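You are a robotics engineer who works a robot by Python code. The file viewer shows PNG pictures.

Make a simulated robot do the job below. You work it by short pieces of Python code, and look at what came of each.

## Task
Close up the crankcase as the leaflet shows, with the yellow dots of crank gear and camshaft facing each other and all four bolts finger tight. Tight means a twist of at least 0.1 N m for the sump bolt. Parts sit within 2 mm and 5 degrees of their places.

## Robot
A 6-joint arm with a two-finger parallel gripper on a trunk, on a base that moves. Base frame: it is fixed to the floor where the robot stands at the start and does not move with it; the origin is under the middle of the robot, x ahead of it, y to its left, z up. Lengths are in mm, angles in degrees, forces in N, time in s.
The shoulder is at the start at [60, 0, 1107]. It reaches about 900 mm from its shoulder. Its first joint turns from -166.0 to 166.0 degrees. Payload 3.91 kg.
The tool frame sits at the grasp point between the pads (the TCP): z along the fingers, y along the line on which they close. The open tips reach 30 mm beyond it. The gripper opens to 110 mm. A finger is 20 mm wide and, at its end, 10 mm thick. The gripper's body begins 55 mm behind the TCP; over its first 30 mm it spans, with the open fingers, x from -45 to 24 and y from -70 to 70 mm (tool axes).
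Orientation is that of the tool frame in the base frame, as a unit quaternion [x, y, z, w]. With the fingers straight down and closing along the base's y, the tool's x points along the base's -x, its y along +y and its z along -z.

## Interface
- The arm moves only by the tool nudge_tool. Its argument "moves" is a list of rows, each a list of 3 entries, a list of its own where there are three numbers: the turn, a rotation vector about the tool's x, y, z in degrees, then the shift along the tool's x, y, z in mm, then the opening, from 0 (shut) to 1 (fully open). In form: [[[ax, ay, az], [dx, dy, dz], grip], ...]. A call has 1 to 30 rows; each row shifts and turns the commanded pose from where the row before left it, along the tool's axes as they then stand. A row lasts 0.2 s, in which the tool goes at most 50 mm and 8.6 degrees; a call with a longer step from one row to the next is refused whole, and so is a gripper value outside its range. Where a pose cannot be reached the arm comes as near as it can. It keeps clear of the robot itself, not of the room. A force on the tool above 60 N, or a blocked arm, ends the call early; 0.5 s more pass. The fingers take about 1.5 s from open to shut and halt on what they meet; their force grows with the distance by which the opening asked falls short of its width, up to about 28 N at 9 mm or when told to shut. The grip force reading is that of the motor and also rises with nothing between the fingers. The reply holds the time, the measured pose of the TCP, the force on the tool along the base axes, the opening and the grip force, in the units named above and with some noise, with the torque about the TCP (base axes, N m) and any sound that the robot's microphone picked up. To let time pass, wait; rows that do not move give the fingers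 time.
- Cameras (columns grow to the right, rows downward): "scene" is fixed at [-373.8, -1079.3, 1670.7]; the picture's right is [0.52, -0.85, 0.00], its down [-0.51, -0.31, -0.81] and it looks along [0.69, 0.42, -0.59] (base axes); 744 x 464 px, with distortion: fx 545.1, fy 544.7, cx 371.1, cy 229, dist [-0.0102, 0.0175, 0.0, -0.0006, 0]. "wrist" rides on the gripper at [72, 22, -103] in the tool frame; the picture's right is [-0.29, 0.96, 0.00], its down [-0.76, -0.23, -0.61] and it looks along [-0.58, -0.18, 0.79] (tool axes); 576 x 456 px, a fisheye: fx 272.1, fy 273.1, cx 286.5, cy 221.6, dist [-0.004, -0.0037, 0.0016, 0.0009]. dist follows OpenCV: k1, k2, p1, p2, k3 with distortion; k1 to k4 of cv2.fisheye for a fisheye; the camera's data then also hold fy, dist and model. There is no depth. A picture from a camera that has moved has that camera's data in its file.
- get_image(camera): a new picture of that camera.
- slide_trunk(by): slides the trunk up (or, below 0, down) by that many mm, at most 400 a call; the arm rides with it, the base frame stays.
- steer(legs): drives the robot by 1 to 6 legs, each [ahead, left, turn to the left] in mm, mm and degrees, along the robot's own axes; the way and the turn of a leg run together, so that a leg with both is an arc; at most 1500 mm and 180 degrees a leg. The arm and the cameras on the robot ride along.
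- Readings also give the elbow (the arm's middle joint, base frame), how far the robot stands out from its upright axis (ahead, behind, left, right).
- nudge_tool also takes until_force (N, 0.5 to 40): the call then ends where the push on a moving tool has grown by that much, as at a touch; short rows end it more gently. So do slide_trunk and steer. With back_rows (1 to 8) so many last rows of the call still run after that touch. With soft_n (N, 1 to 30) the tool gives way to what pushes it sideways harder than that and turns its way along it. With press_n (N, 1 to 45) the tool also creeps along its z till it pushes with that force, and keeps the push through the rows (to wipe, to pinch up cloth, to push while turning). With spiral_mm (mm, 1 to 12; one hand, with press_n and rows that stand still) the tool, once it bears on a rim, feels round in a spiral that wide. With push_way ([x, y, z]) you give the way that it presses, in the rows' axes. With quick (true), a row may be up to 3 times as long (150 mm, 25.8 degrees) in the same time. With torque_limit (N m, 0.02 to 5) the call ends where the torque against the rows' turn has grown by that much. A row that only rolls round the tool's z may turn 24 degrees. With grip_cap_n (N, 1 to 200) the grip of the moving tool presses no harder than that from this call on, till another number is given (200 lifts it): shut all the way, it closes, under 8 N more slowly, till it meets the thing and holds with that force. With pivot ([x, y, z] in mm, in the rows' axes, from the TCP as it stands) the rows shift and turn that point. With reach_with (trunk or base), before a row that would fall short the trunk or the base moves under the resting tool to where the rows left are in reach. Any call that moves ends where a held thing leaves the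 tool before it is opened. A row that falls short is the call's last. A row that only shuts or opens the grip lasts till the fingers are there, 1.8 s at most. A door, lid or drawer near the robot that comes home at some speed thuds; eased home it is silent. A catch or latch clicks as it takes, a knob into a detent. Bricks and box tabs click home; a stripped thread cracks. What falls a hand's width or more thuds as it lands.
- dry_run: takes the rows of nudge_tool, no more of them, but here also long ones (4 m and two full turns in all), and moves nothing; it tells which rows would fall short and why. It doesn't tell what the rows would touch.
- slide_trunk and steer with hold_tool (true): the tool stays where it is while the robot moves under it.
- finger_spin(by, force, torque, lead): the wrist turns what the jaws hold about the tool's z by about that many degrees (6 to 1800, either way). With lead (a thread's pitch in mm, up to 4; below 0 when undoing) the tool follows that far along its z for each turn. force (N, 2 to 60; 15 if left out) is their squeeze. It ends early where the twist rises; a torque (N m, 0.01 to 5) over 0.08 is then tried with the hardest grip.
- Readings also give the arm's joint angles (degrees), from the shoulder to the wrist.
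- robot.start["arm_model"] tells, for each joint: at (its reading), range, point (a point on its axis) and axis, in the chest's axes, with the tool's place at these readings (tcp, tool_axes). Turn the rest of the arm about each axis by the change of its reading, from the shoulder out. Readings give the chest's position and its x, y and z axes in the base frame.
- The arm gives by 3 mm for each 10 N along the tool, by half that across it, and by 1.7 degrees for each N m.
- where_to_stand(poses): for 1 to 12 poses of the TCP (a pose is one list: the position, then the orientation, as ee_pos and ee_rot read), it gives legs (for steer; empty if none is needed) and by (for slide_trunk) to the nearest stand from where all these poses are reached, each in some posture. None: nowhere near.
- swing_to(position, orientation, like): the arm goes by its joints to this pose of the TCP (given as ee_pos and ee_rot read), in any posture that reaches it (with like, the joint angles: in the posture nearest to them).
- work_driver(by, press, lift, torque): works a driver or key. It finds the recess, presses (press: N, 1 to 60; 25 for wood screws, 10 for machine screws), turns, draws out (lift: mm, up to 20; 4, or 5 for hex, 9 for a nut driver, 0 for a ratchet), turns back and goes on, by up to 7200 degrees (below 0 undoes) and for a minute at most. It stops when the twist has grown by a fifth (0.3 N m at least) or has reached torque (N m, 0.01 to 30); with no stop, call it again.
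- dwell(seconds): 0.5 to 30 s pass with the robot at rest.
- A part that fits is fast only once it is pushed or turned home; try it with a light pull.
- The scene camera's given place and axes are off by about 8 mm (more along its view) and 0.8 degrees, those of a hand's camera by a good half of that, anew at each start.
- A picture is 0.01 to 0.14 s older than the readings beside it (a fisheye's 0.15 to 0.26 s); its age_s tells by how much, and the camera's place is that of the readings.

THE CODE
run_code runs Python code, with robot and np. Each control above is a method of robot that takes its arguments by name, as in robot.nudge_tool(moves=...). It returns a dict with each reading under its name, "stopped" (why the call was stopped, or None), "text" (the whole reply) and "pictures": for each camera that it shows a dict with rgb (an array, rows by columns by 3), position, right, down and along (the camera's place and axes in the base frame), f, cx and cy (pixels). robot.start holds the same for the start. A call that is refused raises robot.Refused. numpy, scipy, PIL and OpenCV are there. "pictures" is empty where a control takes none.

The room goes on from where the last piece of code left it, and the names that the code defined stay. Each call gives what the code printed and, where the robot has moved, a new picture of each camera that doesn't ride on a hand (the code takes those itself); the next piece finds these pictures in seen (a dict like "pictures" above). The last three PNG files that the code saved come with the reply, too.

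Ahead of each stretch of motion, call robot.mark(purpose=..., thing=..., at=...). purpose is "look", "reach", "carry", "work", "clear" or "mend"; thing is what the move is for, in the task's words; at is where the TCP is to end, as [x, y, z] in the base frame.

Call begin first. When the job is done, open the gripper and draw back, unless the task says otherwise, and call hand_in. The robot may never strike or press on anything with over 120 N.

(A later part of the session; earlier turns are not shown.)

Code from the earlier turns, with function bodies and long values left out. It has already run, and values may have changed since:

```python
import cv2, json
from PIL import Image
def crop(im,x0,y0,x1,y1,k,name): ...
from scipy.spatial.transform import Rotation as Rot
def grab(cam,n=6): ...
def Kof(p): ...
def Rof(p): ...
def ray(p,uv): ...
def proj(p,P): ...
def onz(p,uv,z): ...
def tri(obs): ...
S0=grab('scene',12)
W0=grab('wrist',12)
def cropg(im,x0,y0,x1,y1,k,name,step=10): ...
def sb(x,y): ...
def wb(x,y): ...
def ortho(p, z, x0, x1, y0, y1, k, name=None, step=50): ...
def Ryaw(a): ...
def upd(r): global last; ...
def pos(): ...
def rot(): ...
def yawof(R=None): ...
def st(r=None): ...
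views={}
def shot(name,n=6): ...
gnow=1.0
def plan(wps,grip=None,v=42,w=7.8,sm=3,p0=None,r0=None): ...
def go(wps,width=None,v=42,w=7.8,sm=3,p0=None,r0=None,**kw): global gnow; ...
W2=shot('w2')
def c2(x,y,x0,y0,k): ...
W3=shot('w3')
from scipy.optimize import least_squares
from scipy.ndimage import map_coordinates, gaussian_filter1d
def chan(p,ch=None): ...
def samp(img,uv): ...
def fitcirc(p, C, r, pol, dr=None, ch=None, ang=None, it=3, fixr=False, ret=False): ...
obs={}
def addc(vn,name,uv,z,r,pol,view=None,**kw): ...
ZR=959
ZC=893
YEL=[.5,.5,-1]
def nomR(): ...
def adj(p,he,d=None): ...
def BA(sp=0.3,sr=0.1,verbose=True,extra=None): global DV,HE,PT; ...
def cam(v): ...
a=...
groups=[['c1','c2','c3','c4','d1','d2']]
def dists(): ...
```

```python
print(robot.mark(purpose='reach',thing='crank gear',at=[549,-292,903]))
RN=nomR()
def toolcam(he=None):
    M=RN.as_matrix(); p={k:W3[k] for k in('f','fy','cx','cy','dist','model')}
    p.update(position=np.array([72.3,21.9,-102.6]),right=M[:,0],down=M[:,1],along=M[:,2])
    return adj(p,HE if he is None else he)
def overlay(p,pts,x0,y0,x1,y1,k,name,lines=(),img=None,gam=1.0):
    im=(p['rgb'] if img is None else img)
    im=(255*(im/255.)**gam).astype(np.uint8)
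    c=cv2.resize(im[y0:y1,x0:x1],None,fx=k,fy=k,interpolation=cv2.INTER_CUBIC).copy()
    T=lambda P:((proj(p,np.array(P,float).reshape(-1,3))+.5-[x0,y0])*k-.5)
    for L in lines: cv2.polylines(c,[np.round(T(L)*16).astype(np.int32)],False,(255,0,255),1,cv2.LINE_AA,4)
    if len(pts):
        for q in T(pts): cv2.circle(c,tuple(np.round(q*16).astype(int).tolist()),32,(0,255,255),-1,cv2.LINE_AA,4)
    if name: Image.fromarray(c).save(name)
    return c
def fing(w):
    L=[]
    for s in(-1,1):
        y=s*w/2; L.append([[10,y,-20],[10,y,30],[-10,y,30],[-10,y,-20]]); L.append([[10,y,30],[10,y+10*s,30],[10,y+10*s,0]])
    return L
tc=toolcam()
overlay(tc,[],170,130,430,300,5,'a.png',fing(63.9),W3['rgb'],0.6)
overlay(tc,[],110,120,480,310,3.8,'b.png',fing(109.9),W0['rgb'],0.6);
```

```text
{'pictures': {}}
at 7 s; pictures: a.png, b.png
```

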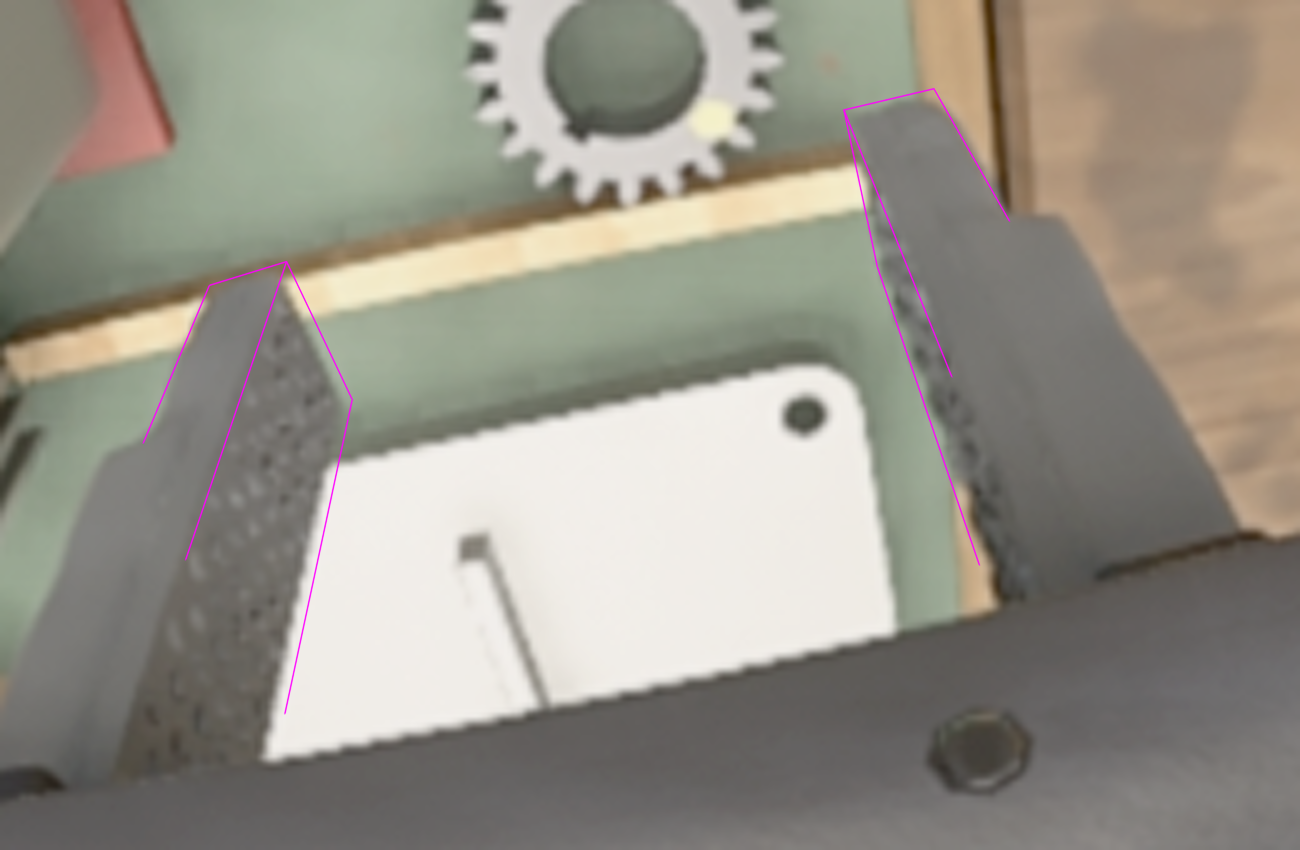

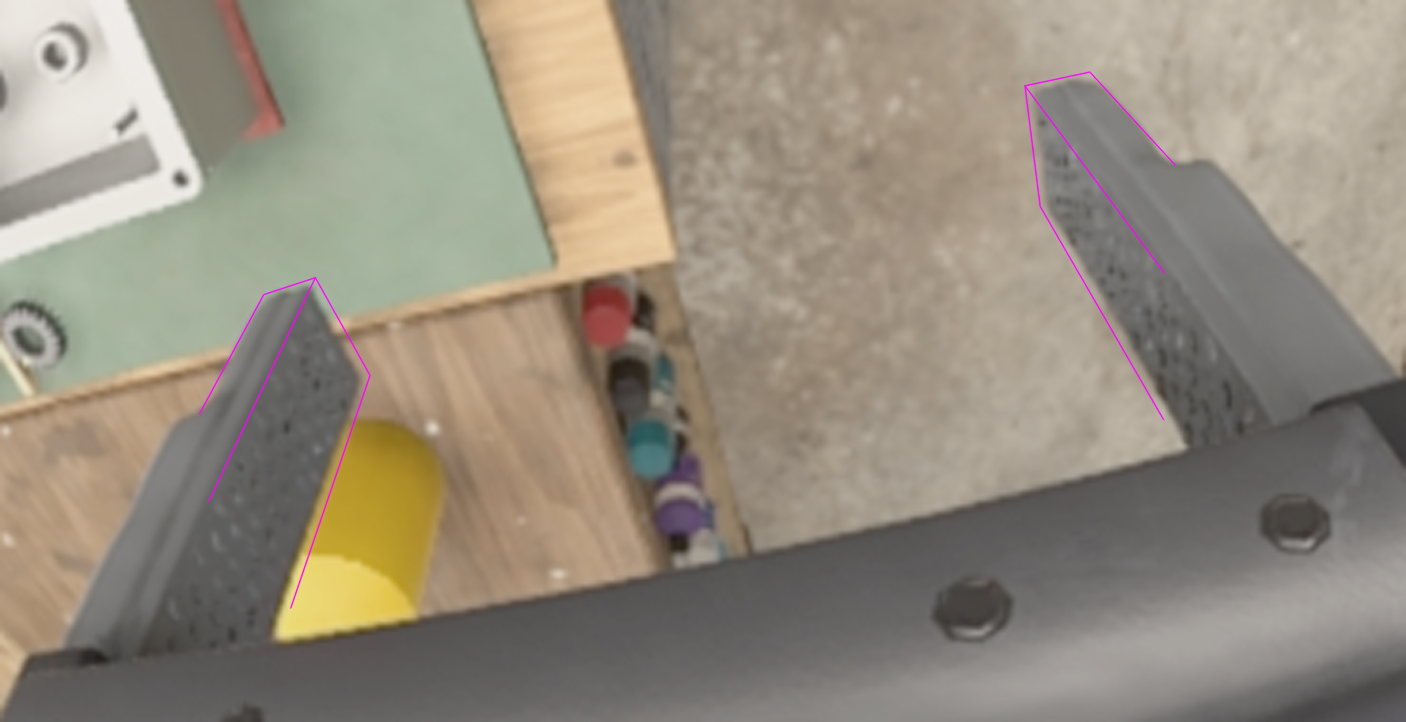

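```python
def edgepts(p,img,A,B,n=8,hw=4):
    A=np.array(A,float);B=np.array(B,float); out=[]
    for t in np.linspace(0,1,n):
        P=A+(B-A)*t; q=proj(p,P); d=proj(p,P+(B-A)*0.01)-q; d/=np.linalg.norm(d); nn=np.array([-d[1],d[0]])
        s=np.linspace(-hw,hw,41); uv=q+s[:,None]*nn
        v=np.stack([np.mean([samp(img[:,:,c].astype(np.float32),uv+d*o) for o in(-1,0,1)],0) for c in range(3)],1)
        g=np.linalg.norm(gaussian_filter1d(v,1.5,axis=0,order=1,mode='nearest'),axis=1); j=g.argmax()
        if 3<j<37 and g[j]>2.5:
            ww=np.clip(g[j-4:j+5]-0.6*g[j],0,None); out.append((P,q+nn*(s[j-4:j+5]*ww).sum()/ww.sum(),nn))
    return out
FE=[]
for v,w in(('w0',109.9),('w1',109.9),('w2',63.9),('w3',63.9)):
    for s in(-1,1):
        y=s*w/2
        for k,(A,B,n) in enumerate([([-10,y,25],[-10,y,-15],5),([7,y,30],[-7,y,30],3),([10,y+2*s,30],[10,y+6*s,30],2)]):
            FE+=[e+(k,) for e in edgepts(tc,views[v]['rgb'],A,B,n)]
FP=np.array([e[0] for e in FE]);FQ=np.array([e[1] for e in FE]);FN=np.array([e[2] for e in FE]);FK=np.array([e[3] for e in FE])
def fres(he): return ((proj(toolcam(he),FP)-FQ)*FN).sum(1)
def fextra(he):
    e=fres(he)/0.8; return e/(1+(e/1)**2)**0.25
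# average both pose readings
def fuse(p):
    if 'fused' in p: return
    Rt=Rot.concatenate([Rot.from_quat(p['tq']),Rot.from_matrix(Rof(p))*RN.inv()]).mean()
    o=np.array([72.3,21.9,-102.6])
    t2=p['position']-(Rot.from_matrix(Rof(p))*RN.inv()).apply(o)
    p['raw']=(p['position'].copy(),Rof(p)); p['dt']=t2-p['tp']
    p['tp']=(p['tp']+t2)/2; p['tq']=Rt.as_quat()
    p['position']=p['tp']+Rt.apply(o); p['right'],p['down'],p['along']=(Rt*RN).as_matrix().T; p['fused']=1
for v in views.values(): fuse(v); print(v['dt'])
BA(0.5,0.1,extra=fextra); dists(); print(fres(HE))
```

```text
[-0.1   1.16  0.46]
[-0.16  0.04 -0.41]
[-1.33 -0.27 -1.31]
[-0.21 -0.01 -0.71]
HE [ 0.06 -0.83  4.31 -0.36  0.13 -0.05] sd [0.23 0.28 0.26 0.1  0.08 0.08] cost 101.24204806243807 dof 117
w0 [ 0.25  0.46 -0.09  0.03 -0.03 -0.05] rms 0.06
w1 [-0.82 -1.16 -0.31 -0.03  0.11 -0.17] rms 0.1
w2 [ 0.59 -0.   -0.73 -0.05 -0.07 -0.1 ] rms 0.12
w3 [-0.01  0.71  1.13 -0.06 -0.01  0.25] rms 0.17
c1 [346.11 -69.19 952.78] [0.47 0.41 0.59]
c2 [475.53 -79.36 952.81] [0.48 0.39 0.59]
c3 [ 461.37 -269.31  952.78] [0.38 0.42 0.59]
c4 [ 331.77 -258.99  952.83] [0.5  0.45 0.58]
cdot [ 317.41 -436.46  914.37] [0.69 1.05 1.2 ]
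d1 [ 339.27 -134.    952.8 ] [0.45 0.41 0.59]
d2 [ 467.28 -219.46  952.71] [0.39 0.37 0.58]
gdot [ 563.69 -305.93  880.32] [0.46 0.66 1.21]
shaft [ 399.82 -219.18  999.64] [0.37 0.38 0.8 ]
v1 [ 436.29 -362.17  880.43] [0.54 0.98 1.58]
v2 [ 566.29 -366.13  879.53] [0.5  0.87 1.19]
v3 [ 561.79 -557.82  894.35] [1.05 2.07 1.85]
v4 [ 432.52 -556.14  892.66] [0.77 2.11 1.91]
vb [ 498.29 -509.18  908.12] [0.81 1.71 1.65]
vd1 [ 433.02 -428.63  883.55] [0.64 1.21 1.48]
c1 c2 129.82 -4.5
c4 c3 130.01 -4.55
c1 c4 190.35 -94.32
c2 c3 190.47 -94.26
v1 v2 130.06 -1.75
v4 v3 129.3 -0.74
v1 v4 194.4 -91.11
v2 v3 192.32 -91.34
[-0.28 -0.26 -0.3  -0.36 -0.35  0.6   0.49  0.45  0.87  0.35 -0.05  0.14
  0.31  0.61  0.28 -0.25 -0.14 -0.56 -0.81 -0.23 -0.22 -0.21 -0.34 -0.23
 -0.31  0.52  0.37  0.45  0.91  0.42  0.12  0.31  0.3   0.51  0.22 -0.32
 -0.3  -0.39 -0.76 -0.18 -0.91 -0.8   3.48 -0.62 -0.39  0.08 -0.01 -0.12
  0.91  0.35  0.47  0.34  0.3   0.01  0.    0.52 -0.12 -0.2  -0.64 -0.1
 -0.79 -0.73 -0.69 -0.67  0.08  0.11 -0.07 -2.14 -2.4   0.39  0.28  0.11
 -0.34  0.    0.08 -0.07 -0.55 -0.05]
at 7 s; pictures: none, as the robot has not moved
```

```python
def circ(C,r,n=60):
    a=np.linspace(0,2*np.pi,n+1); return np.array(C,float)+r*np.c_[np.cos(a),np.sin(a),0*a]
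def ang(d): return float(np.degrees(np.arctan2(d[1],d[0])))
def polar(p,C,r,ch=None,n=1440):
    a=np.arange(n)*360/n; return a,samp(chan(p,ch),proj(p,np.array(C)+r*np.c_[np.cos(np.radians(a)),np.sin(np.radians(a)),0*a]))
def phase(p,C,r,N,sel=None):
    a,v=polar(p,C,r); m=np.ones(len(a),bool) if sel is None else sel(a)
    z=((v[m]-v[m].mean())*np.exp(1j*N*np.radians(a[m]))).mean(); return np.degrees(np.angle(z))/N,abs(z)
c3=cam('w3');cw2=cam('w2');cw1=cam('w1');cw0=cam('w0')
GC,r,e=fitcirc(c3,onz(c3,[294.5,141.5],880),12.7,1); print('gear',GC,r,e, fitcirc(cw2,GC,12.7,1))
gd=fitcirc(c3,[563.7,-305.9,880.3],3.2,-1,ch=YEL)[0]; print('dot',ang(gd-GC),np.linalg.norm(gd-GC))
for N in(19,20,21): print(N,phase(c3,GC,21.5,N))
ortho(c3,880,GC[0]-32,GC[0]+32,GC[1]-40,GC[1]+32,14,'a.png',10)
CC=np.mean([PT[k] for k in('c1','c2','c3','c4')],0); CA=-4.35
ex=np.array([np.cos(np.radians(CA)),np.sin(np.radians(CA)),0]); ey=np.array([-ex[1],ex[0],0]); ez=np.array([0,0,1.])
def tocase(P): return (np.array(P)-CC)@np.array([ex,ey,ez]).T
def fromcase(P): return np.array(P,float)@np.array([ex,ey,ez])+CC
for k in('c1','c2','c3','c4','d1','d2','shaft'): print(k,tocase(PT[k]))
T=lambda o:(lambda X,e:print(tocase(X),X,e))(*tri(o))
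print('keytop'); T([(c3,c2(441,688,0,30,6)),(cw2,c2(675,683,160,0,9)),(cw0,c2(570,591,0,60,6))])
print('bearing'); T([(c3,c2(372,186,0,30,6)),(cw2,c2(935,108,160,0,9)),(cw0,c2(748,447,0,60,6)),(cw1,c2(745,375,180,30,6))])
print('pintop'); T([(cw1,c2(986,519,180,30,6)),(S0,c2(408,162,165,165,8))])
print('red corner / mat'); T([(c3,c2(137,355,180,95,5.5)),(S0,c2(408,162,165,165,8))])
print('stick end');T([(cw2,c2(792,488,0,0,2.4)),(cw1,c2(399,1046,180,30,6)),(cw0,c2(706,984,0,60,6))])
print('mat corner');T([(cw1,c2(1005,422,0,0,2.4)),(cw0,wb(511,378))]);T([(cw1,c2(980,56,0,0,2.4)),(cw0,wb(418,93))])
SH=PT['shaft']
L=[circ([SH[0],SH[1],z],r) for z,r in((SH[2],11.3),(SH[2]-1.5,12.5),(912,12.5),(912,18))]
overlay(c3,[],0,80,130,240,7,'b.png',L,gam=0.7); overlay(cw2,[],170,30,270,110,12,'c.png',L);
```

```text
gear [ 553.07 -293.49  880.  ] 12.428105516747191 0.4596915129333252 (array([ 552.96, -293.34,  880.  ]), np.float64(12.370927795020043), np.float64(0.5007543331609553))
dot -49.45357895037699 16.342597658053815
19 (np.float64(1.3931350948203953), np.float64(3.3105423477739873))
20 (np.float64(4.584679979779014), np.float64(39.785815416676336))
21 (np.float64(-3.6086549693861616), np.float64(2.7172526383315008))
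c1 [-65.01  95.37  -0.02]
c2 [64.81 95.04  0.01]
c3 [ 65.1  -95.43  -0.02]
c4 [-64.91 -94.98   0.03]
d1 [-66.91  30.23   0.01]
d2 [ 67.22 -45.27  -0.09]
shaft [ -0.07 -50.11  46.85]
keytop
[ 13.22 -50.18 -24.85] [ 413.07 -220.25  927.95] [array([ 0.1, -0.1]), array([ 0.1, -0.1]), array([-0.1,  0. ])]
bearing
[  0.04  16.46 -60.44] [ 404.98 -152.81  892.35] [array([-0.1,  0.7]), array([ 0.1, -0.1]), array([0.1, 0.1]), array([ 0.1, -0. ])]
pintop
[ 41.63  70.94 -30.46] [ 450.58 -101.64  922.34] [array([ 0.4, -1.3]), array([ 0.8, -0.3])]
red corner / mat
[ 56.1  -35.54   4.94] [ 456.94 -208.91  957.74] [array([-127.4,  -41.3]), array([31.8, -1.8])]
stick end
[ 196.46 -140.8   -74.44] [ 588.91 -324.5   878.36] [array([-0.3,  0.6]), array([ 0.4, -0.1]), array([ 0.1, -0.1])]
mat corner
[202.53 222.36 -86.11] [622.5   37.14 866.68] [array([-0.3, -3. ]), array([0.3, 3.1])]
[-94.64 219.75 -89.74] [325.99  57.08 863.06] [array([0.1, 0.7]), array([-0.2, -0.7])]
at 7 s; pictures: a.png, b.png, c.png
```

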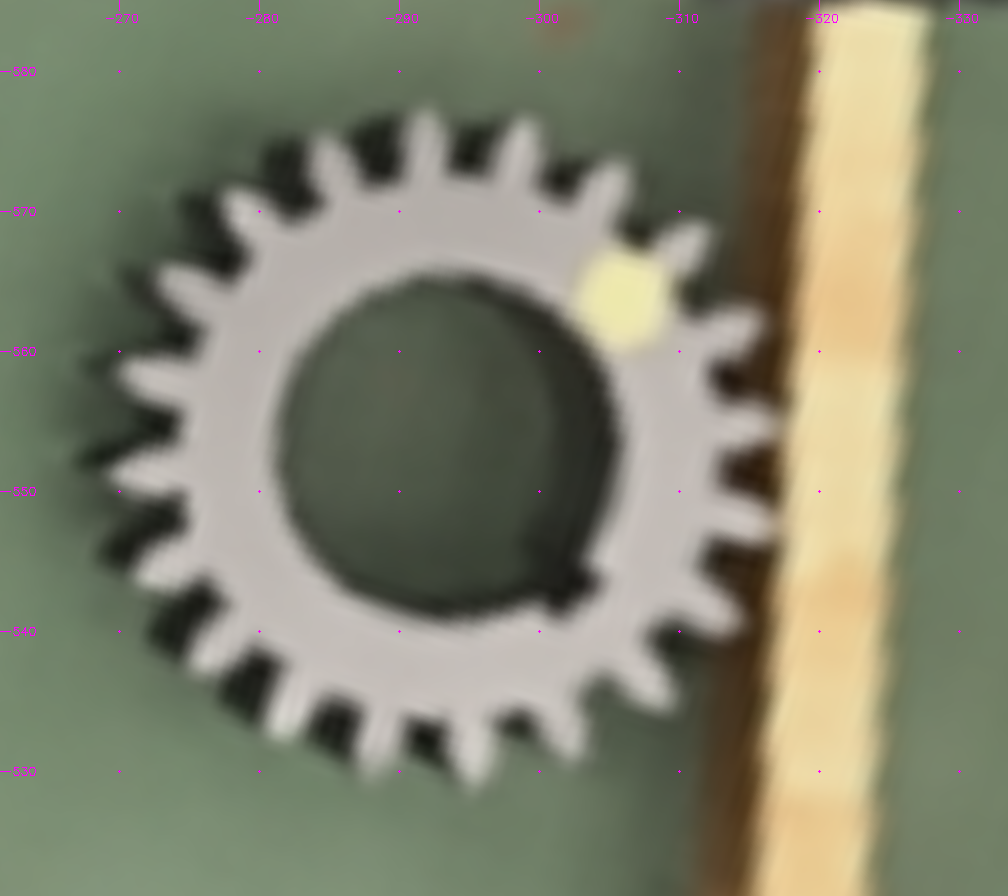

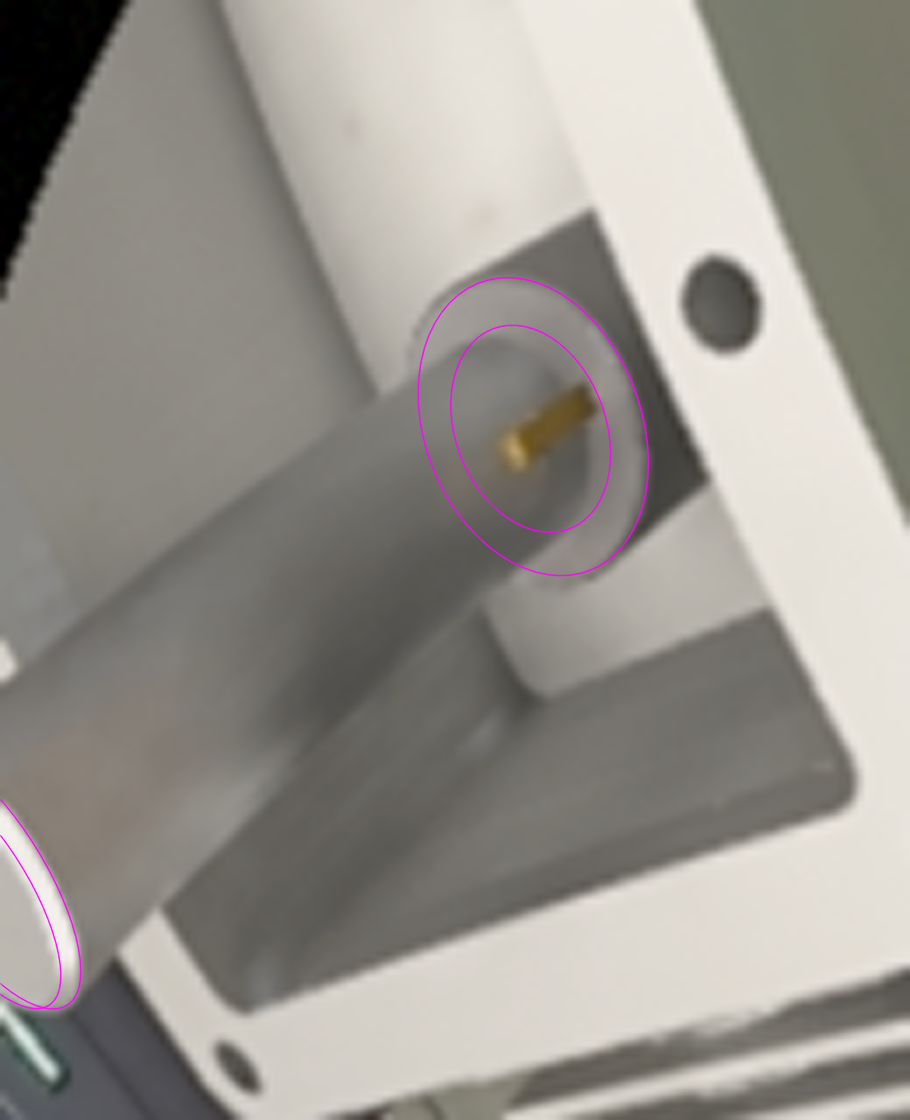

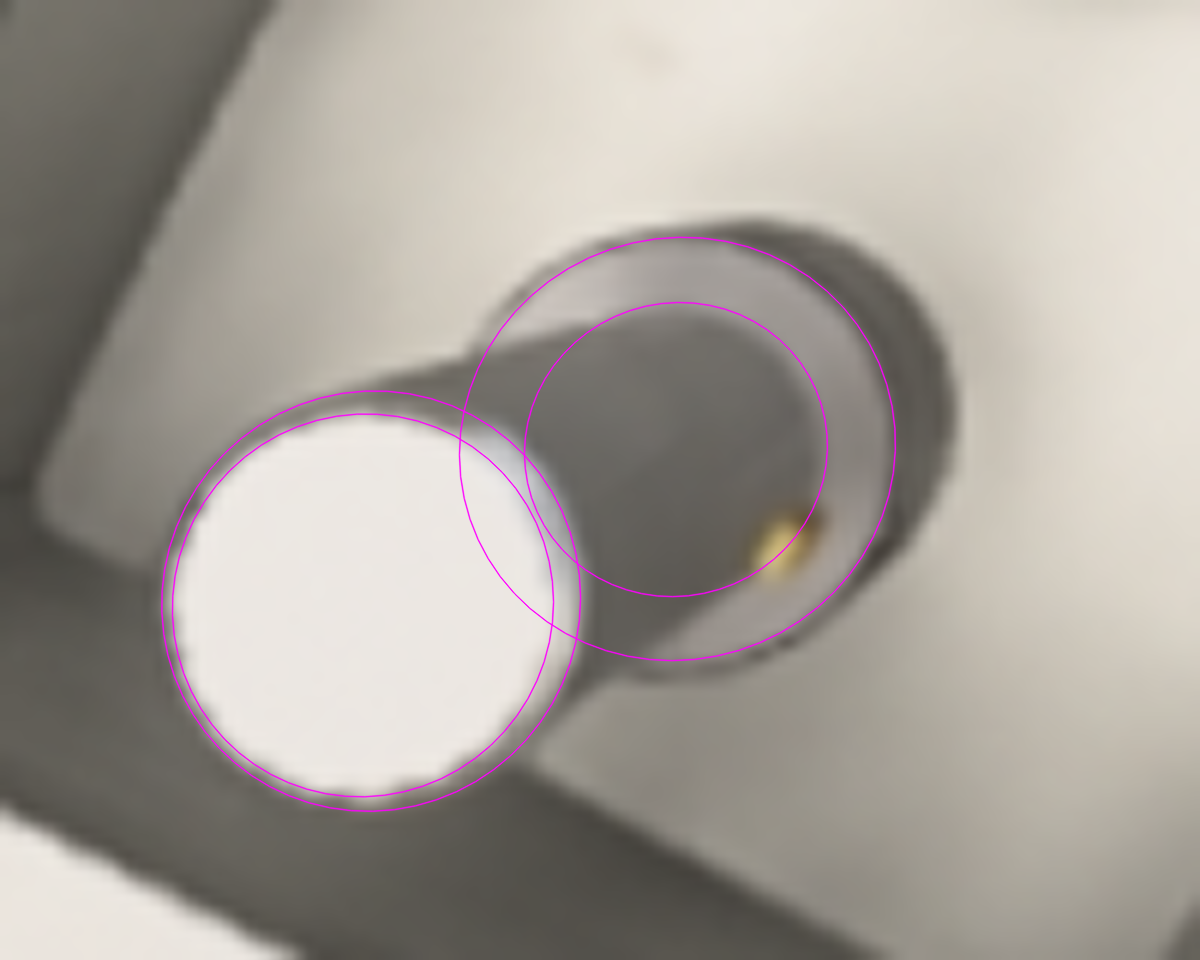

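```python
def truepose(v):
    p=views[v]; d=DV.get(v,np.zeros(6)); return p['tp']+d[:3], Rot.from_rotvec(d[3:],degrees=True)*Rot.from_quat(p['tq'])
def grip(width,**kw):
    global gnow
    gnow=width/110; r=upd(robot.nudge_tool(moves=[[[0,0,0],[0,0,0],gnow]],**kw)); st(r); return r
_shot=shot
def shot(name,n=6):
    p=_shot(name,n); fuse(p); return p
p0,r0=truepose('w3')
tg=np.array([GC[0],GC[1],903.5])+Ryaw(-76.42).apply([2.5,0,0])
robot.mark(purpose='reach',thing='crank gear',at=tg.tolist())
go([(tg+[0,0,25],-76.42),(tg,-76.42)],57,v=25,p0=p0,r0=r0); print(tg)
W4=shot('w4')
cropg(W4['rgb'],170,90,430,310,5,'a.png',10)
```

```text
t 8.5 pos [551.7, -290.8, 903.1] ypr [-76.76   0.09   0.07] F [0.2, 0.8, -0.3] T [0.0, -0.02, 0.02] w 56.7 ff 0.1 stop None
    ["joints allow a turn about the tool's z of: [90.0, -250.0]"]
[ 552.49 -291.06  903.5 ]
at 9 s; pictures: scene, a.png
```

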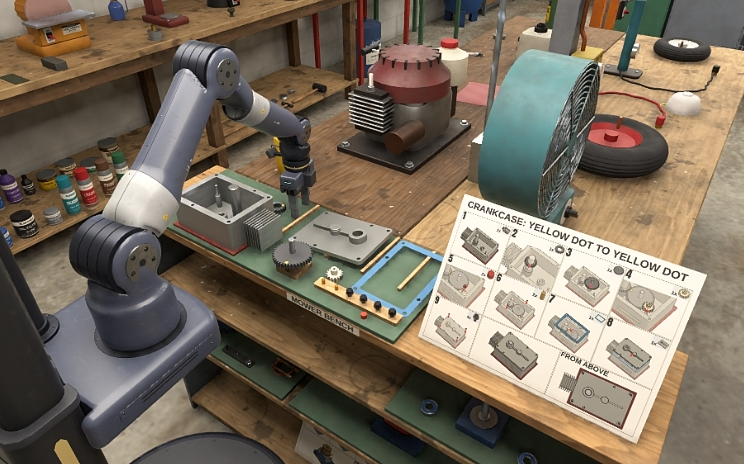

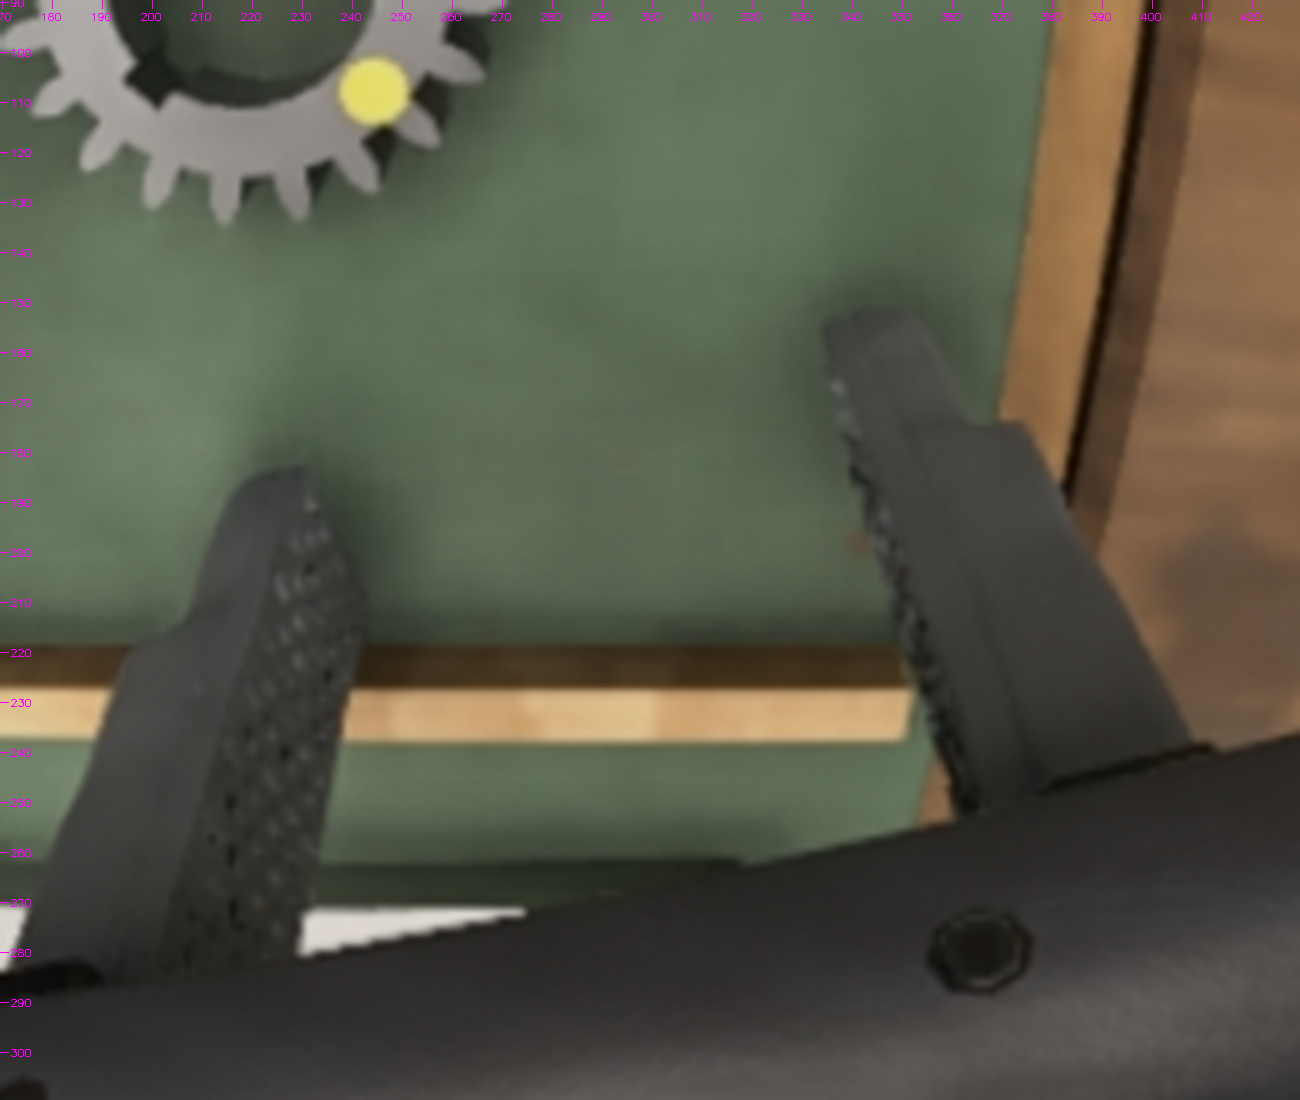

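```python
W4b=shot('w4b')
cropg(W4b['rgb'],0,0,576,456,2.4,'a.png',20)
S1=grab('scene',8)
both=np.vstack([S0['rgb'][165:345,140:460],S1['rgb'][165:345,140:460]])
crop(both,0,0,320,360,4,'b.png')
c4=cam('w4b')
GC2,r,e=fitcirc(c4,onz(c4,[218,87],880),12.5,1); print('gear',GC2,r,e,tocase(GC2))
gd=fitcirc(c4,onz(c4,[244,108],880.3),3.2,-1,ch=YEL)[0]; print('dot',ang(gd-GC2),np.linalg.norm(gd-GC2), phase(c4,GC2,21.5,20))
print(np.abs(W4b['rgb'].astype(int)-W4['rgb']).max())
ortho(c4,880,450,600,-330,-190,8,'c.png',10);
```

```text
gear [ 524.44 -233.06  880.  ] 12.546116805378734 0.4354833103104378 [125.24 -54.51 -72.8 ]
dot -47.937938012814385 16.50048167250172 (np.float64(6.130290441056803), np.float64(32.70052995090731))
7
at 9 s; pictures: a.png, b.png, c.png
```

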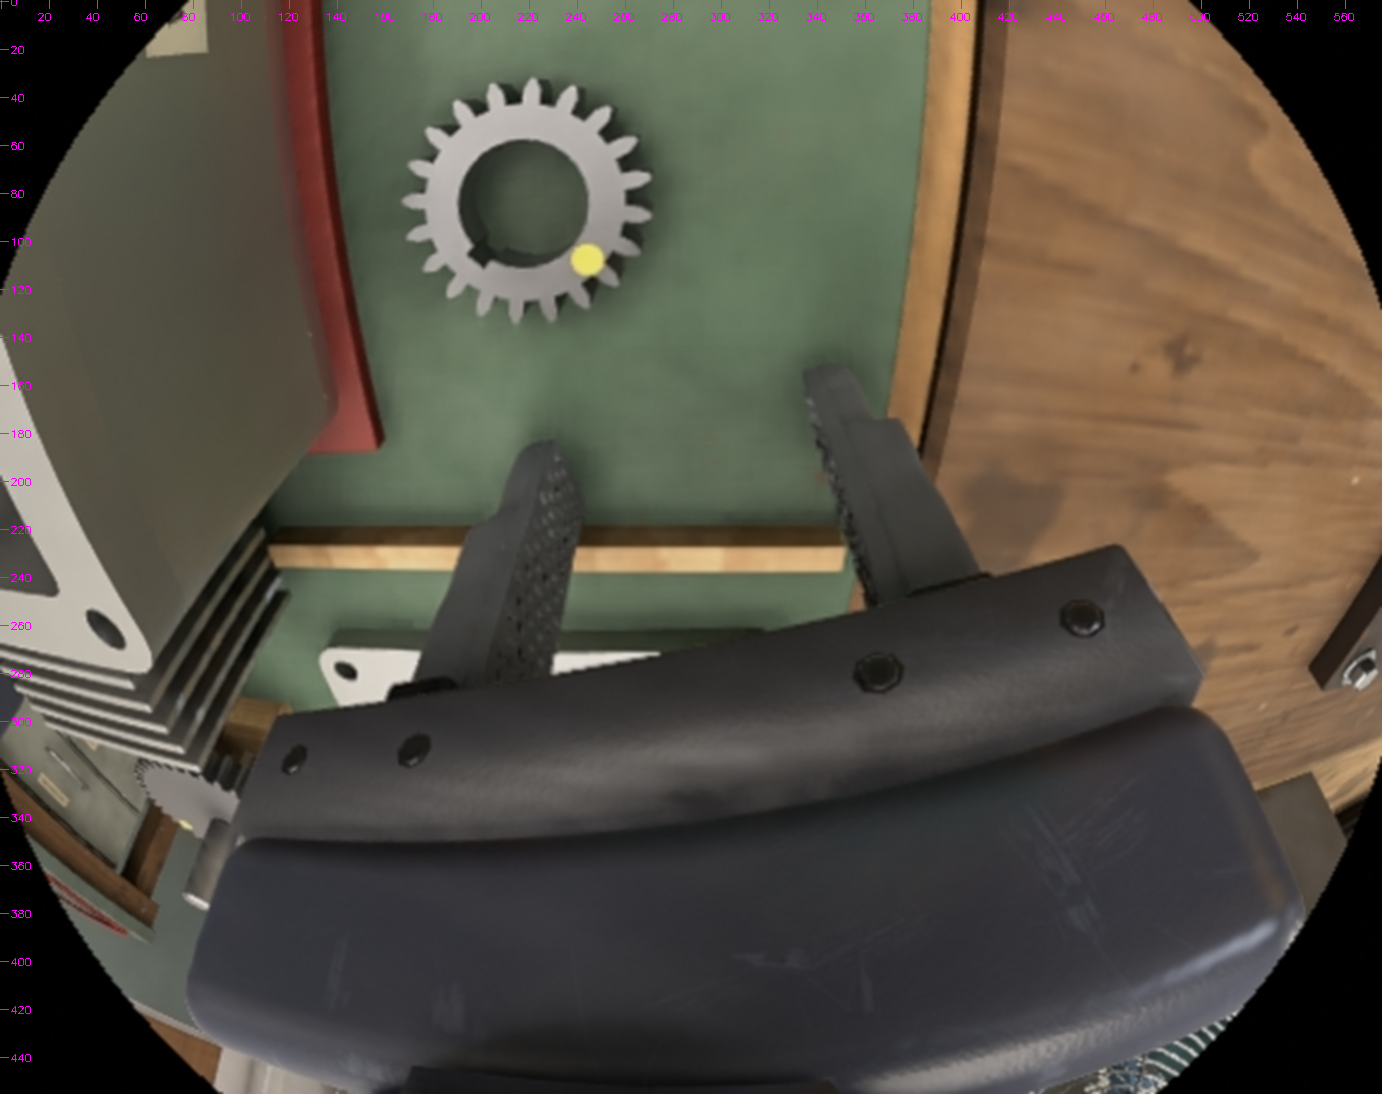

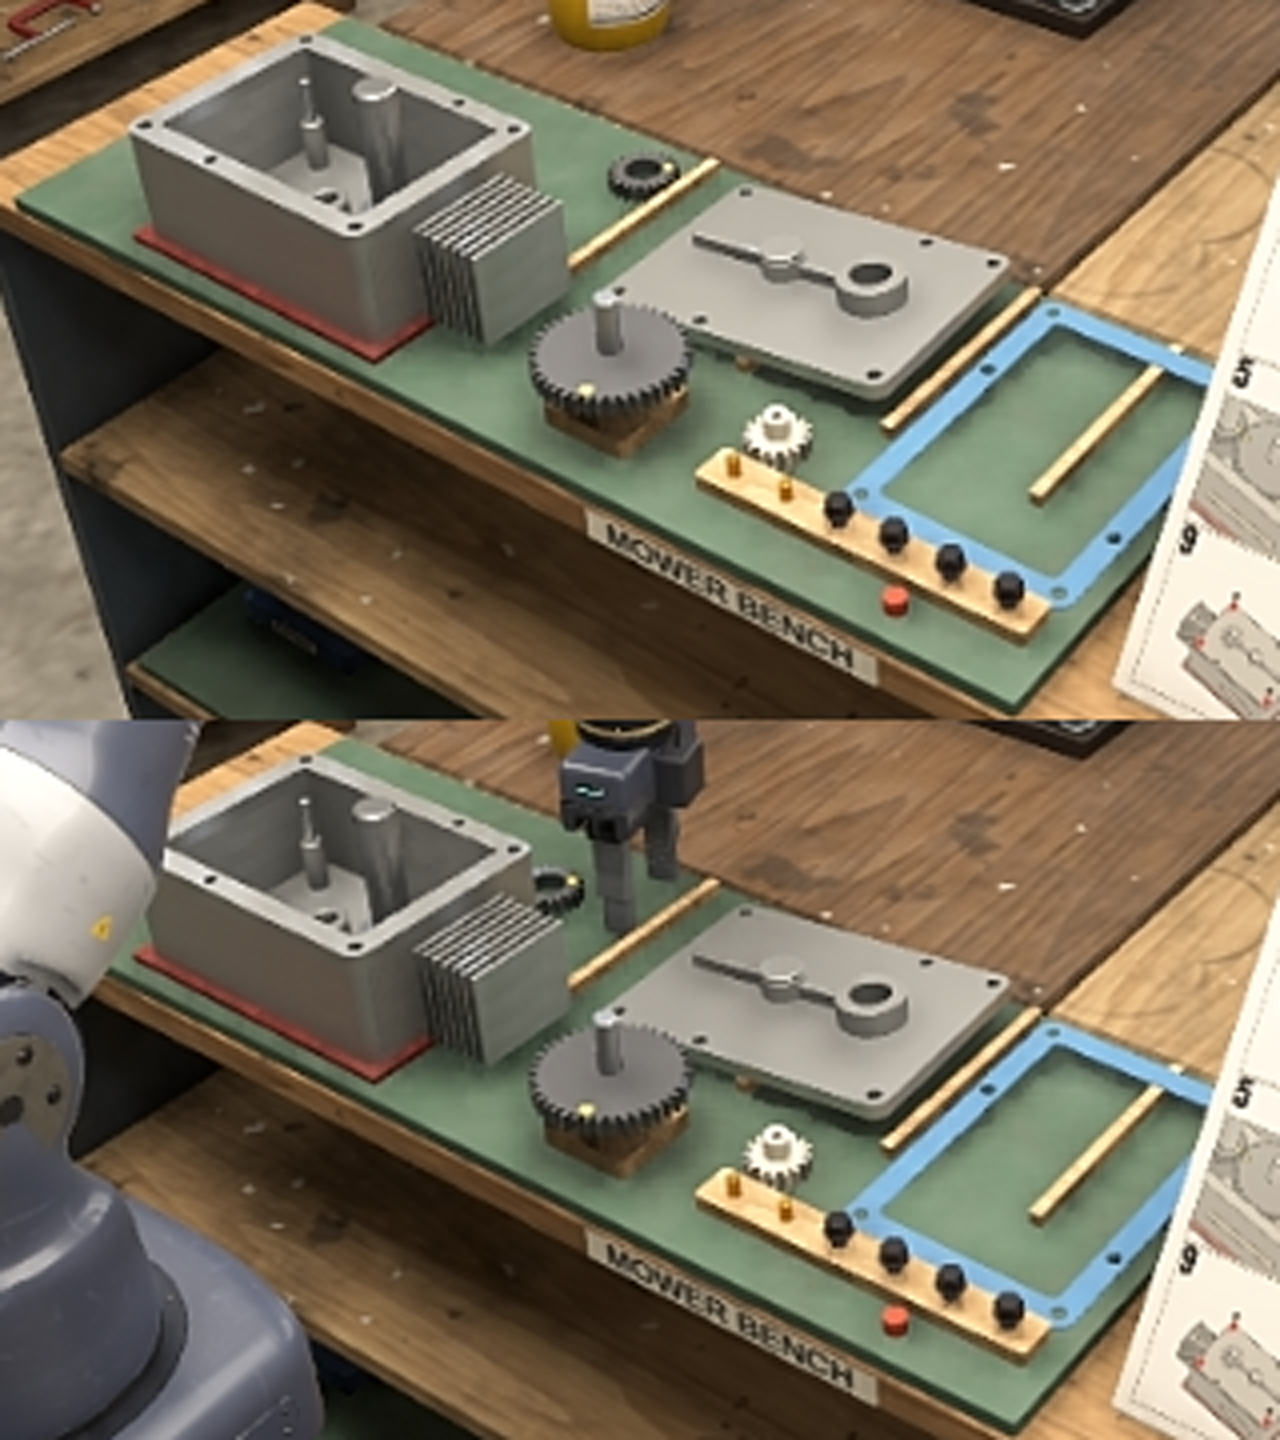

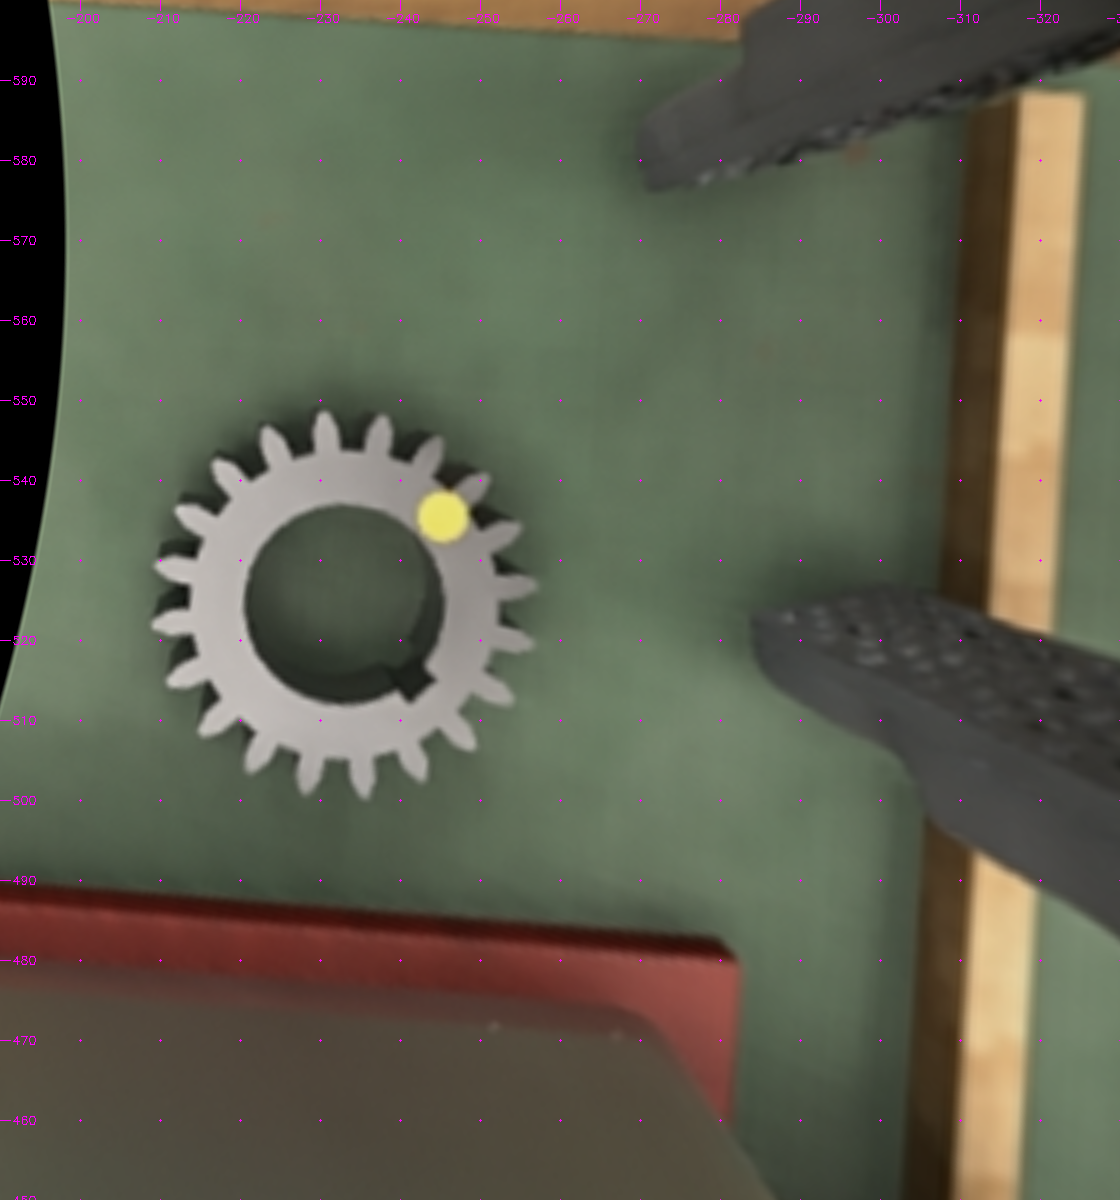

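```python
RAD={'c1':4.2,'c2':4.2,'c3':4.2,'c4':4.2,'d1':4,'d2':4,'v1':4,'v2':4,'v3':4,'v4':4,'vd1':4,'vd2':4}
def auto(v,names):
    p=cam(v)
    for n in names:
        uv=proj(p,PT[n]); addc(v,n,uv,PT[n][2],RAD.get(n,4),1,view=p)
auto('w4b',['c3','v1'])
BA(0.5,0.1,verbose=False,extra=fextra); print(DV)
tc=toolcam()
for uv in [(364,173.5),(374,174),(390,203),(408,237),(413,238),(380,246)]:
    d=ray(tc,uv); print(uv,tc['position']+d*(10-tc['position'][0])/d[0])
c4=cam('w4b')
GC2,r,e=fitcirc(c4,onz(c4,[218,87],880),12.5,1); ph=phase(c4,GC2,21.5,20)[0]; print(GC2,ph)
p0,r0=truepose('w4b')
yw=ph+45-90
tg=np.array([GC2[0],GC2[1],903.5])
robot.mark(purpose='mend',thing='crank gear',at=tg.tolist())
go([(p0+[0,0,24],None),(tg+[0,0,26],yw),(tg+[0,0,16],yw)],57,v=22,p0=p0,r0=r0); print(tg)
W5=shot('w5')
cropg(W5['rgb'],0,0,576,456,2.4,'a.png',20)
```

```text
w4b c3 [ 459.44 -268.52  952.78] r 4.39 e 0.09 duv [-3.65 -1.65]
w4b v1 [ 436.41 -360.14  880.43] r 4.34 e 0.16 duv [-0.9 -1.7]
HE [ 0.01 -0.67  4.31 -0.3   0.15 -0.08] sd [0.23 0.27 0.26 0.09 0.08 0.08] cost 108.39195474611908 dof 121
{'w0': array([ 0.24,  0.38, -0.05,  0.03, -0.03, -0.06]), 'w1': array([-0.74, -1.07, -0.32,  0.  ,  0.1 , -0.17]), 'w2': array([ 0.42,  0.19, -0.75, -0.02, -0.07, -0.1 ]), 'w3': array([-0.44,  1.17,  1.28, -0.04,  0.02,  0.24]), 'w4b': array([ 0.53, -0.68, -0.15, -0.02,  0.01,  0.05])}
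(364, 173.5) [10.   38.33  3.06]
(374, 174) [10.   42.26  0.77]
(390, 203) [ 10.    42.3  -21.25]
(408, 237) [ 10.    42.52 -39.95]
(413, 238) [ 10.    43.87 -40.91]
(380, 246) [ 10.    33.04 -40.77]
[ 524.89 -233.77  880.  ] 6.219673346838645
t 10.7 pos [523.3, -234.9, 920.5] ypr [-38.79  -0.1   -0.4 ] F [0.7, 0.2, 0.6] T [-0.01, 0.0, 0.0] w 56.7 ff 0.0 stop None
    ["joints allow a turn about the tool's z of: [120.0, -220.0]"]
[ 524.89 -233.77  903.5 ]
at 11 s; pictures: scene, a.png
```

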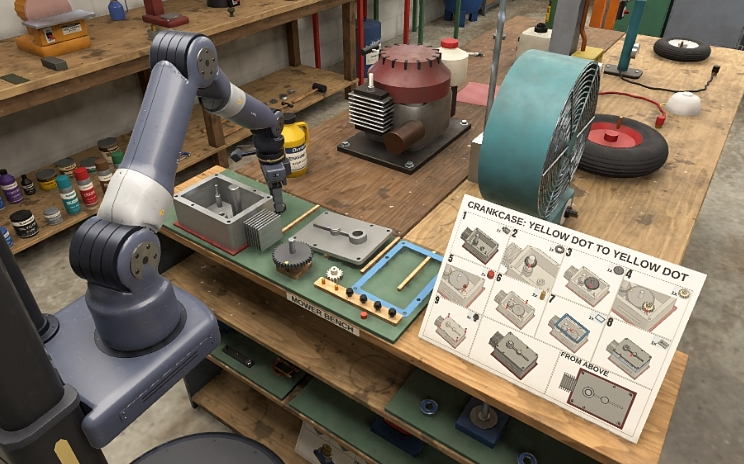

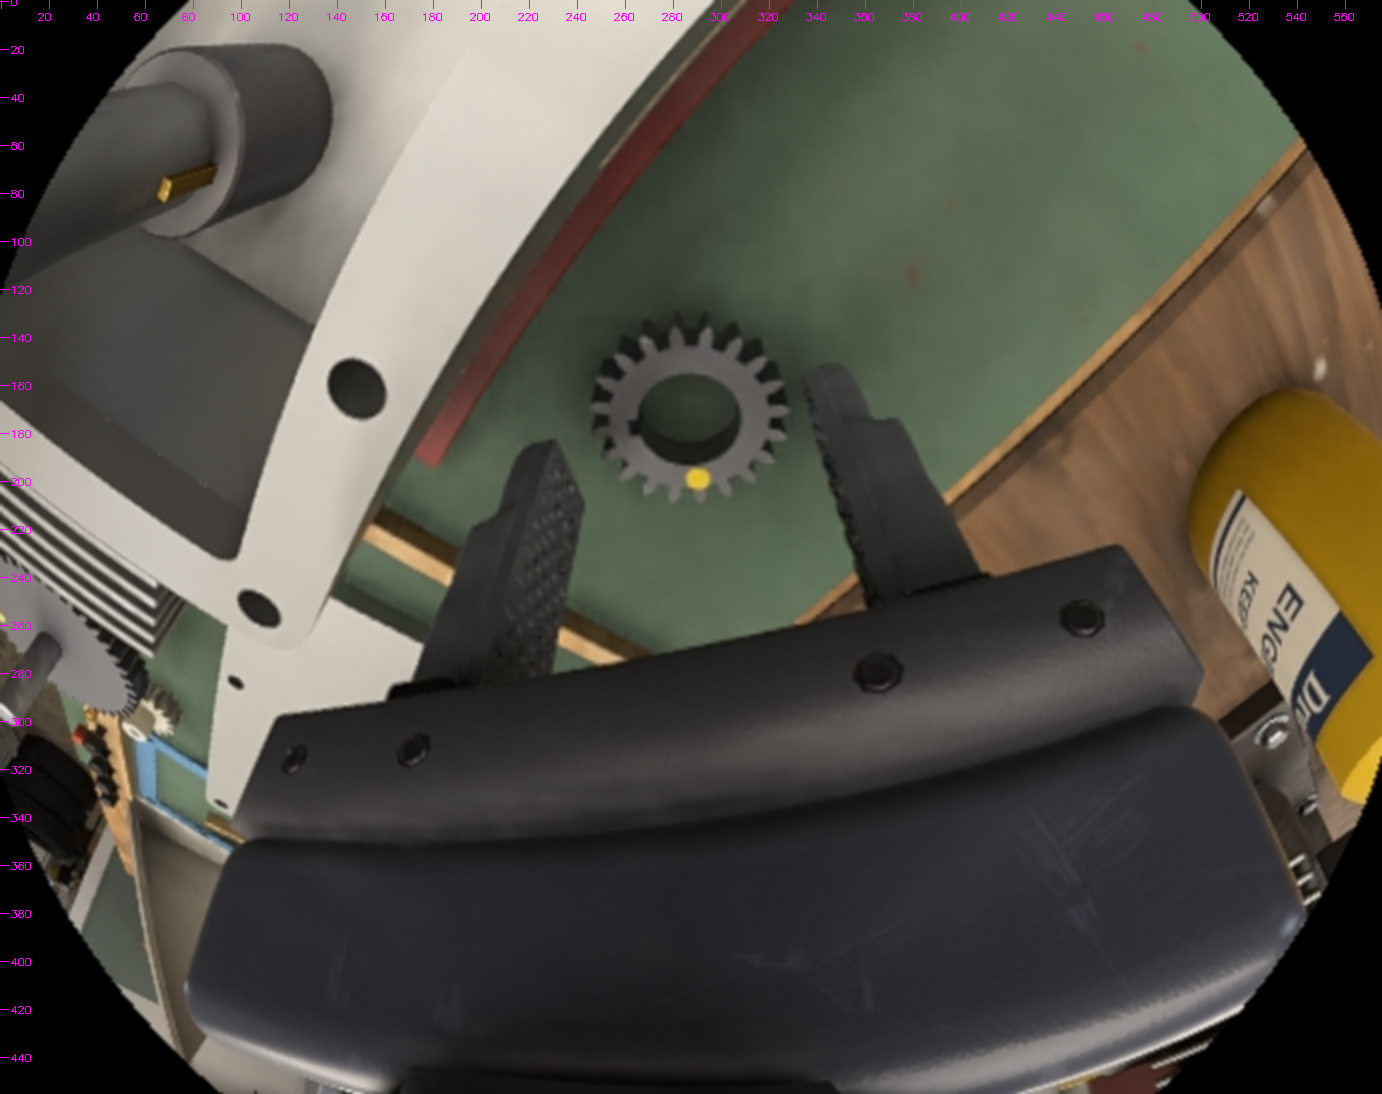

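```python
auto('w5',['c3','d2','v1','vd1'])
for v in('w4b','w5'):
    p=cam(v); addc(v,'g2',proj(p,GC2),880,12.5,1,view=p); addc(v,'gdot2',proj(p,GC2+16.5*np.array([np.cos(np.radians(-47.9)),np.sin(np.radians(-47.9)),0])),880.3,3.2,-1,view=p,ch=YEL)
for v in('w2','w3'):
    p=cam(v); addc(v,'g1',proj(p,GC),880,12.5,1,view=p)
groups=[['c1','c2','c3','c4','d1','d2'],['g1','g2'],['gdot','gdot2']]
obs[('w3','key')]=c2(441,688,0,30,6);obs[('w2','key')]=c2(675,683,160,0,9);obs[('w5','key')]=c2(165,189,0,0,2.4)
BA(0.5,0.12,extra=fextra)
p0,r0=truepose('w5'); print(p0,yawof(r0))
print(phase(cam('w5'),PT['g2'],21.5,20))
```

```text
w5 c3 [ 460.44 -269.84  953.24] r 4.39 e 0.06 duv [-1.62  0.78]
w5 d2 [ 466.08 -219.87  953.17] r 4.06 e 0.03 duv [-3.43  0.93]
w5 v1 [ 435.87 -361.72  879.29] r 6.12 e 0.76 duv [-0.13 -0.44]
w5 vd1 [ 431.66 -430.85  884.15] r 4.00 e 0.21 duv [-1.06  1.01]
w4b g2 [ 524.89 -233.77  880.  ] r 12.54 e 0.44 duv [0. 0.]
w4b gdot2 [ 535.96 -245.99  880.3 ] r 3.09 e 0.02 duv [-0.09  0.11]
w5 g2 [ 524.31 -234.58  880.  ] r 12.53 e 0.45 duv [-1.64  0.51]
w5 gdot2 [ 535.49 -246.79  880.3 ] r 2.95 e 0.06 duv [-1.35  0.79]
w2 g1 [ 552.68 -292.8   880.  ] r 12.36 e 0.50 duv [ 0.02 -0.56]
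w3 g1 [ 552.6  -292.99  880.  ] r 12.43 e 0.46 duv [-0.79 -0.43]
HE [ 0.07 -0.54  4.36 -0.25  0.13 -0.11] sd [0.22 0.25 0.26 0.08 0.08 0.08] cost 123.12822035880463 dof 139
w0 [ 0.24  0.44 -0.11  0.   -0.03 -0.06] rms 0.07
w1 [-0.67 -1.18 -0.24  0.    0.09 -0.16] rms 0.16
w2 [ 0.31 -0.04 -0.71 -0.02 -0.09 -0.1 ] rms 0.1
w3 [-0.57  1.11  1.3  -0.09  0.07  0.31] rms 0.15
w4b [ 0.2  -0.82 -0.13  0.09 -0.11  0.09] rms 0.05
w5 [ 0.5   0.49 -0.12 -0.08  0.03 -0.13] rms 0.08
c1 [345.7  -69.22 953.36] [0.4  0.39 0.44]
c2 [474.94 -79.25 953.38] [0.41 0.34 0.44]
c3 [ 460.98 -268.98  953.36] [0.28 0.32 0.43]
c4 [ 331.54 -258.85  953.42] [0.39 0.39 0.44]
cdot [ 317.21 -436.31  914.36] [0.58 0.98 1.11]
d1 [ 338.93 -133.97  953.39] [0.37 0.39 0.44]
d2 [ 466.74 -219.16  953.27] [0.28 0.28 0.44]
g1 [ 552.38 -292.88  880.38] [0.33 0.43 0.71]
g2 [ 524.62 -233.9   880.39] [0.31 0.32 0.7 ]
gdot [ 563.01 -305.29  880.78] [0.34 0.46 0.73]
gdot2 [ 535.69 -246.05  880.78] [0.32 0.36 0.72]
key [ 412.77 -220.09  929.09] [0.36 0.31 0.52]
shaft [ 399.54 -219.06 1000.16] [0.3  0.34 0.75]
v1 [ 435.75 -362.52  878.68] [0.39 0.54 0.66]
v2 [ 565.68 -365.41  879.87] [0.39 0.67 0.87]
v3 [ 560.94 -556.11  895.53] [0.96 1.87 1.64]
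v4 [ 432.03 -554.39  894.22] [0.68 1.89 1.68]
vb [ 497.65 -507.75  909.32] [0.73 1.53 1.45]
vd1 [ 432.33 -426.91  886.  ] [0.44 0.77 0.75]
[ 524.05 -233.78  919.98] [-38.96  -0.04  -0.46]
(np.float64(6.255158491908171), np.float64(15.270250203002727))
at 11 s; pictures: none, as the robot has not moved
```

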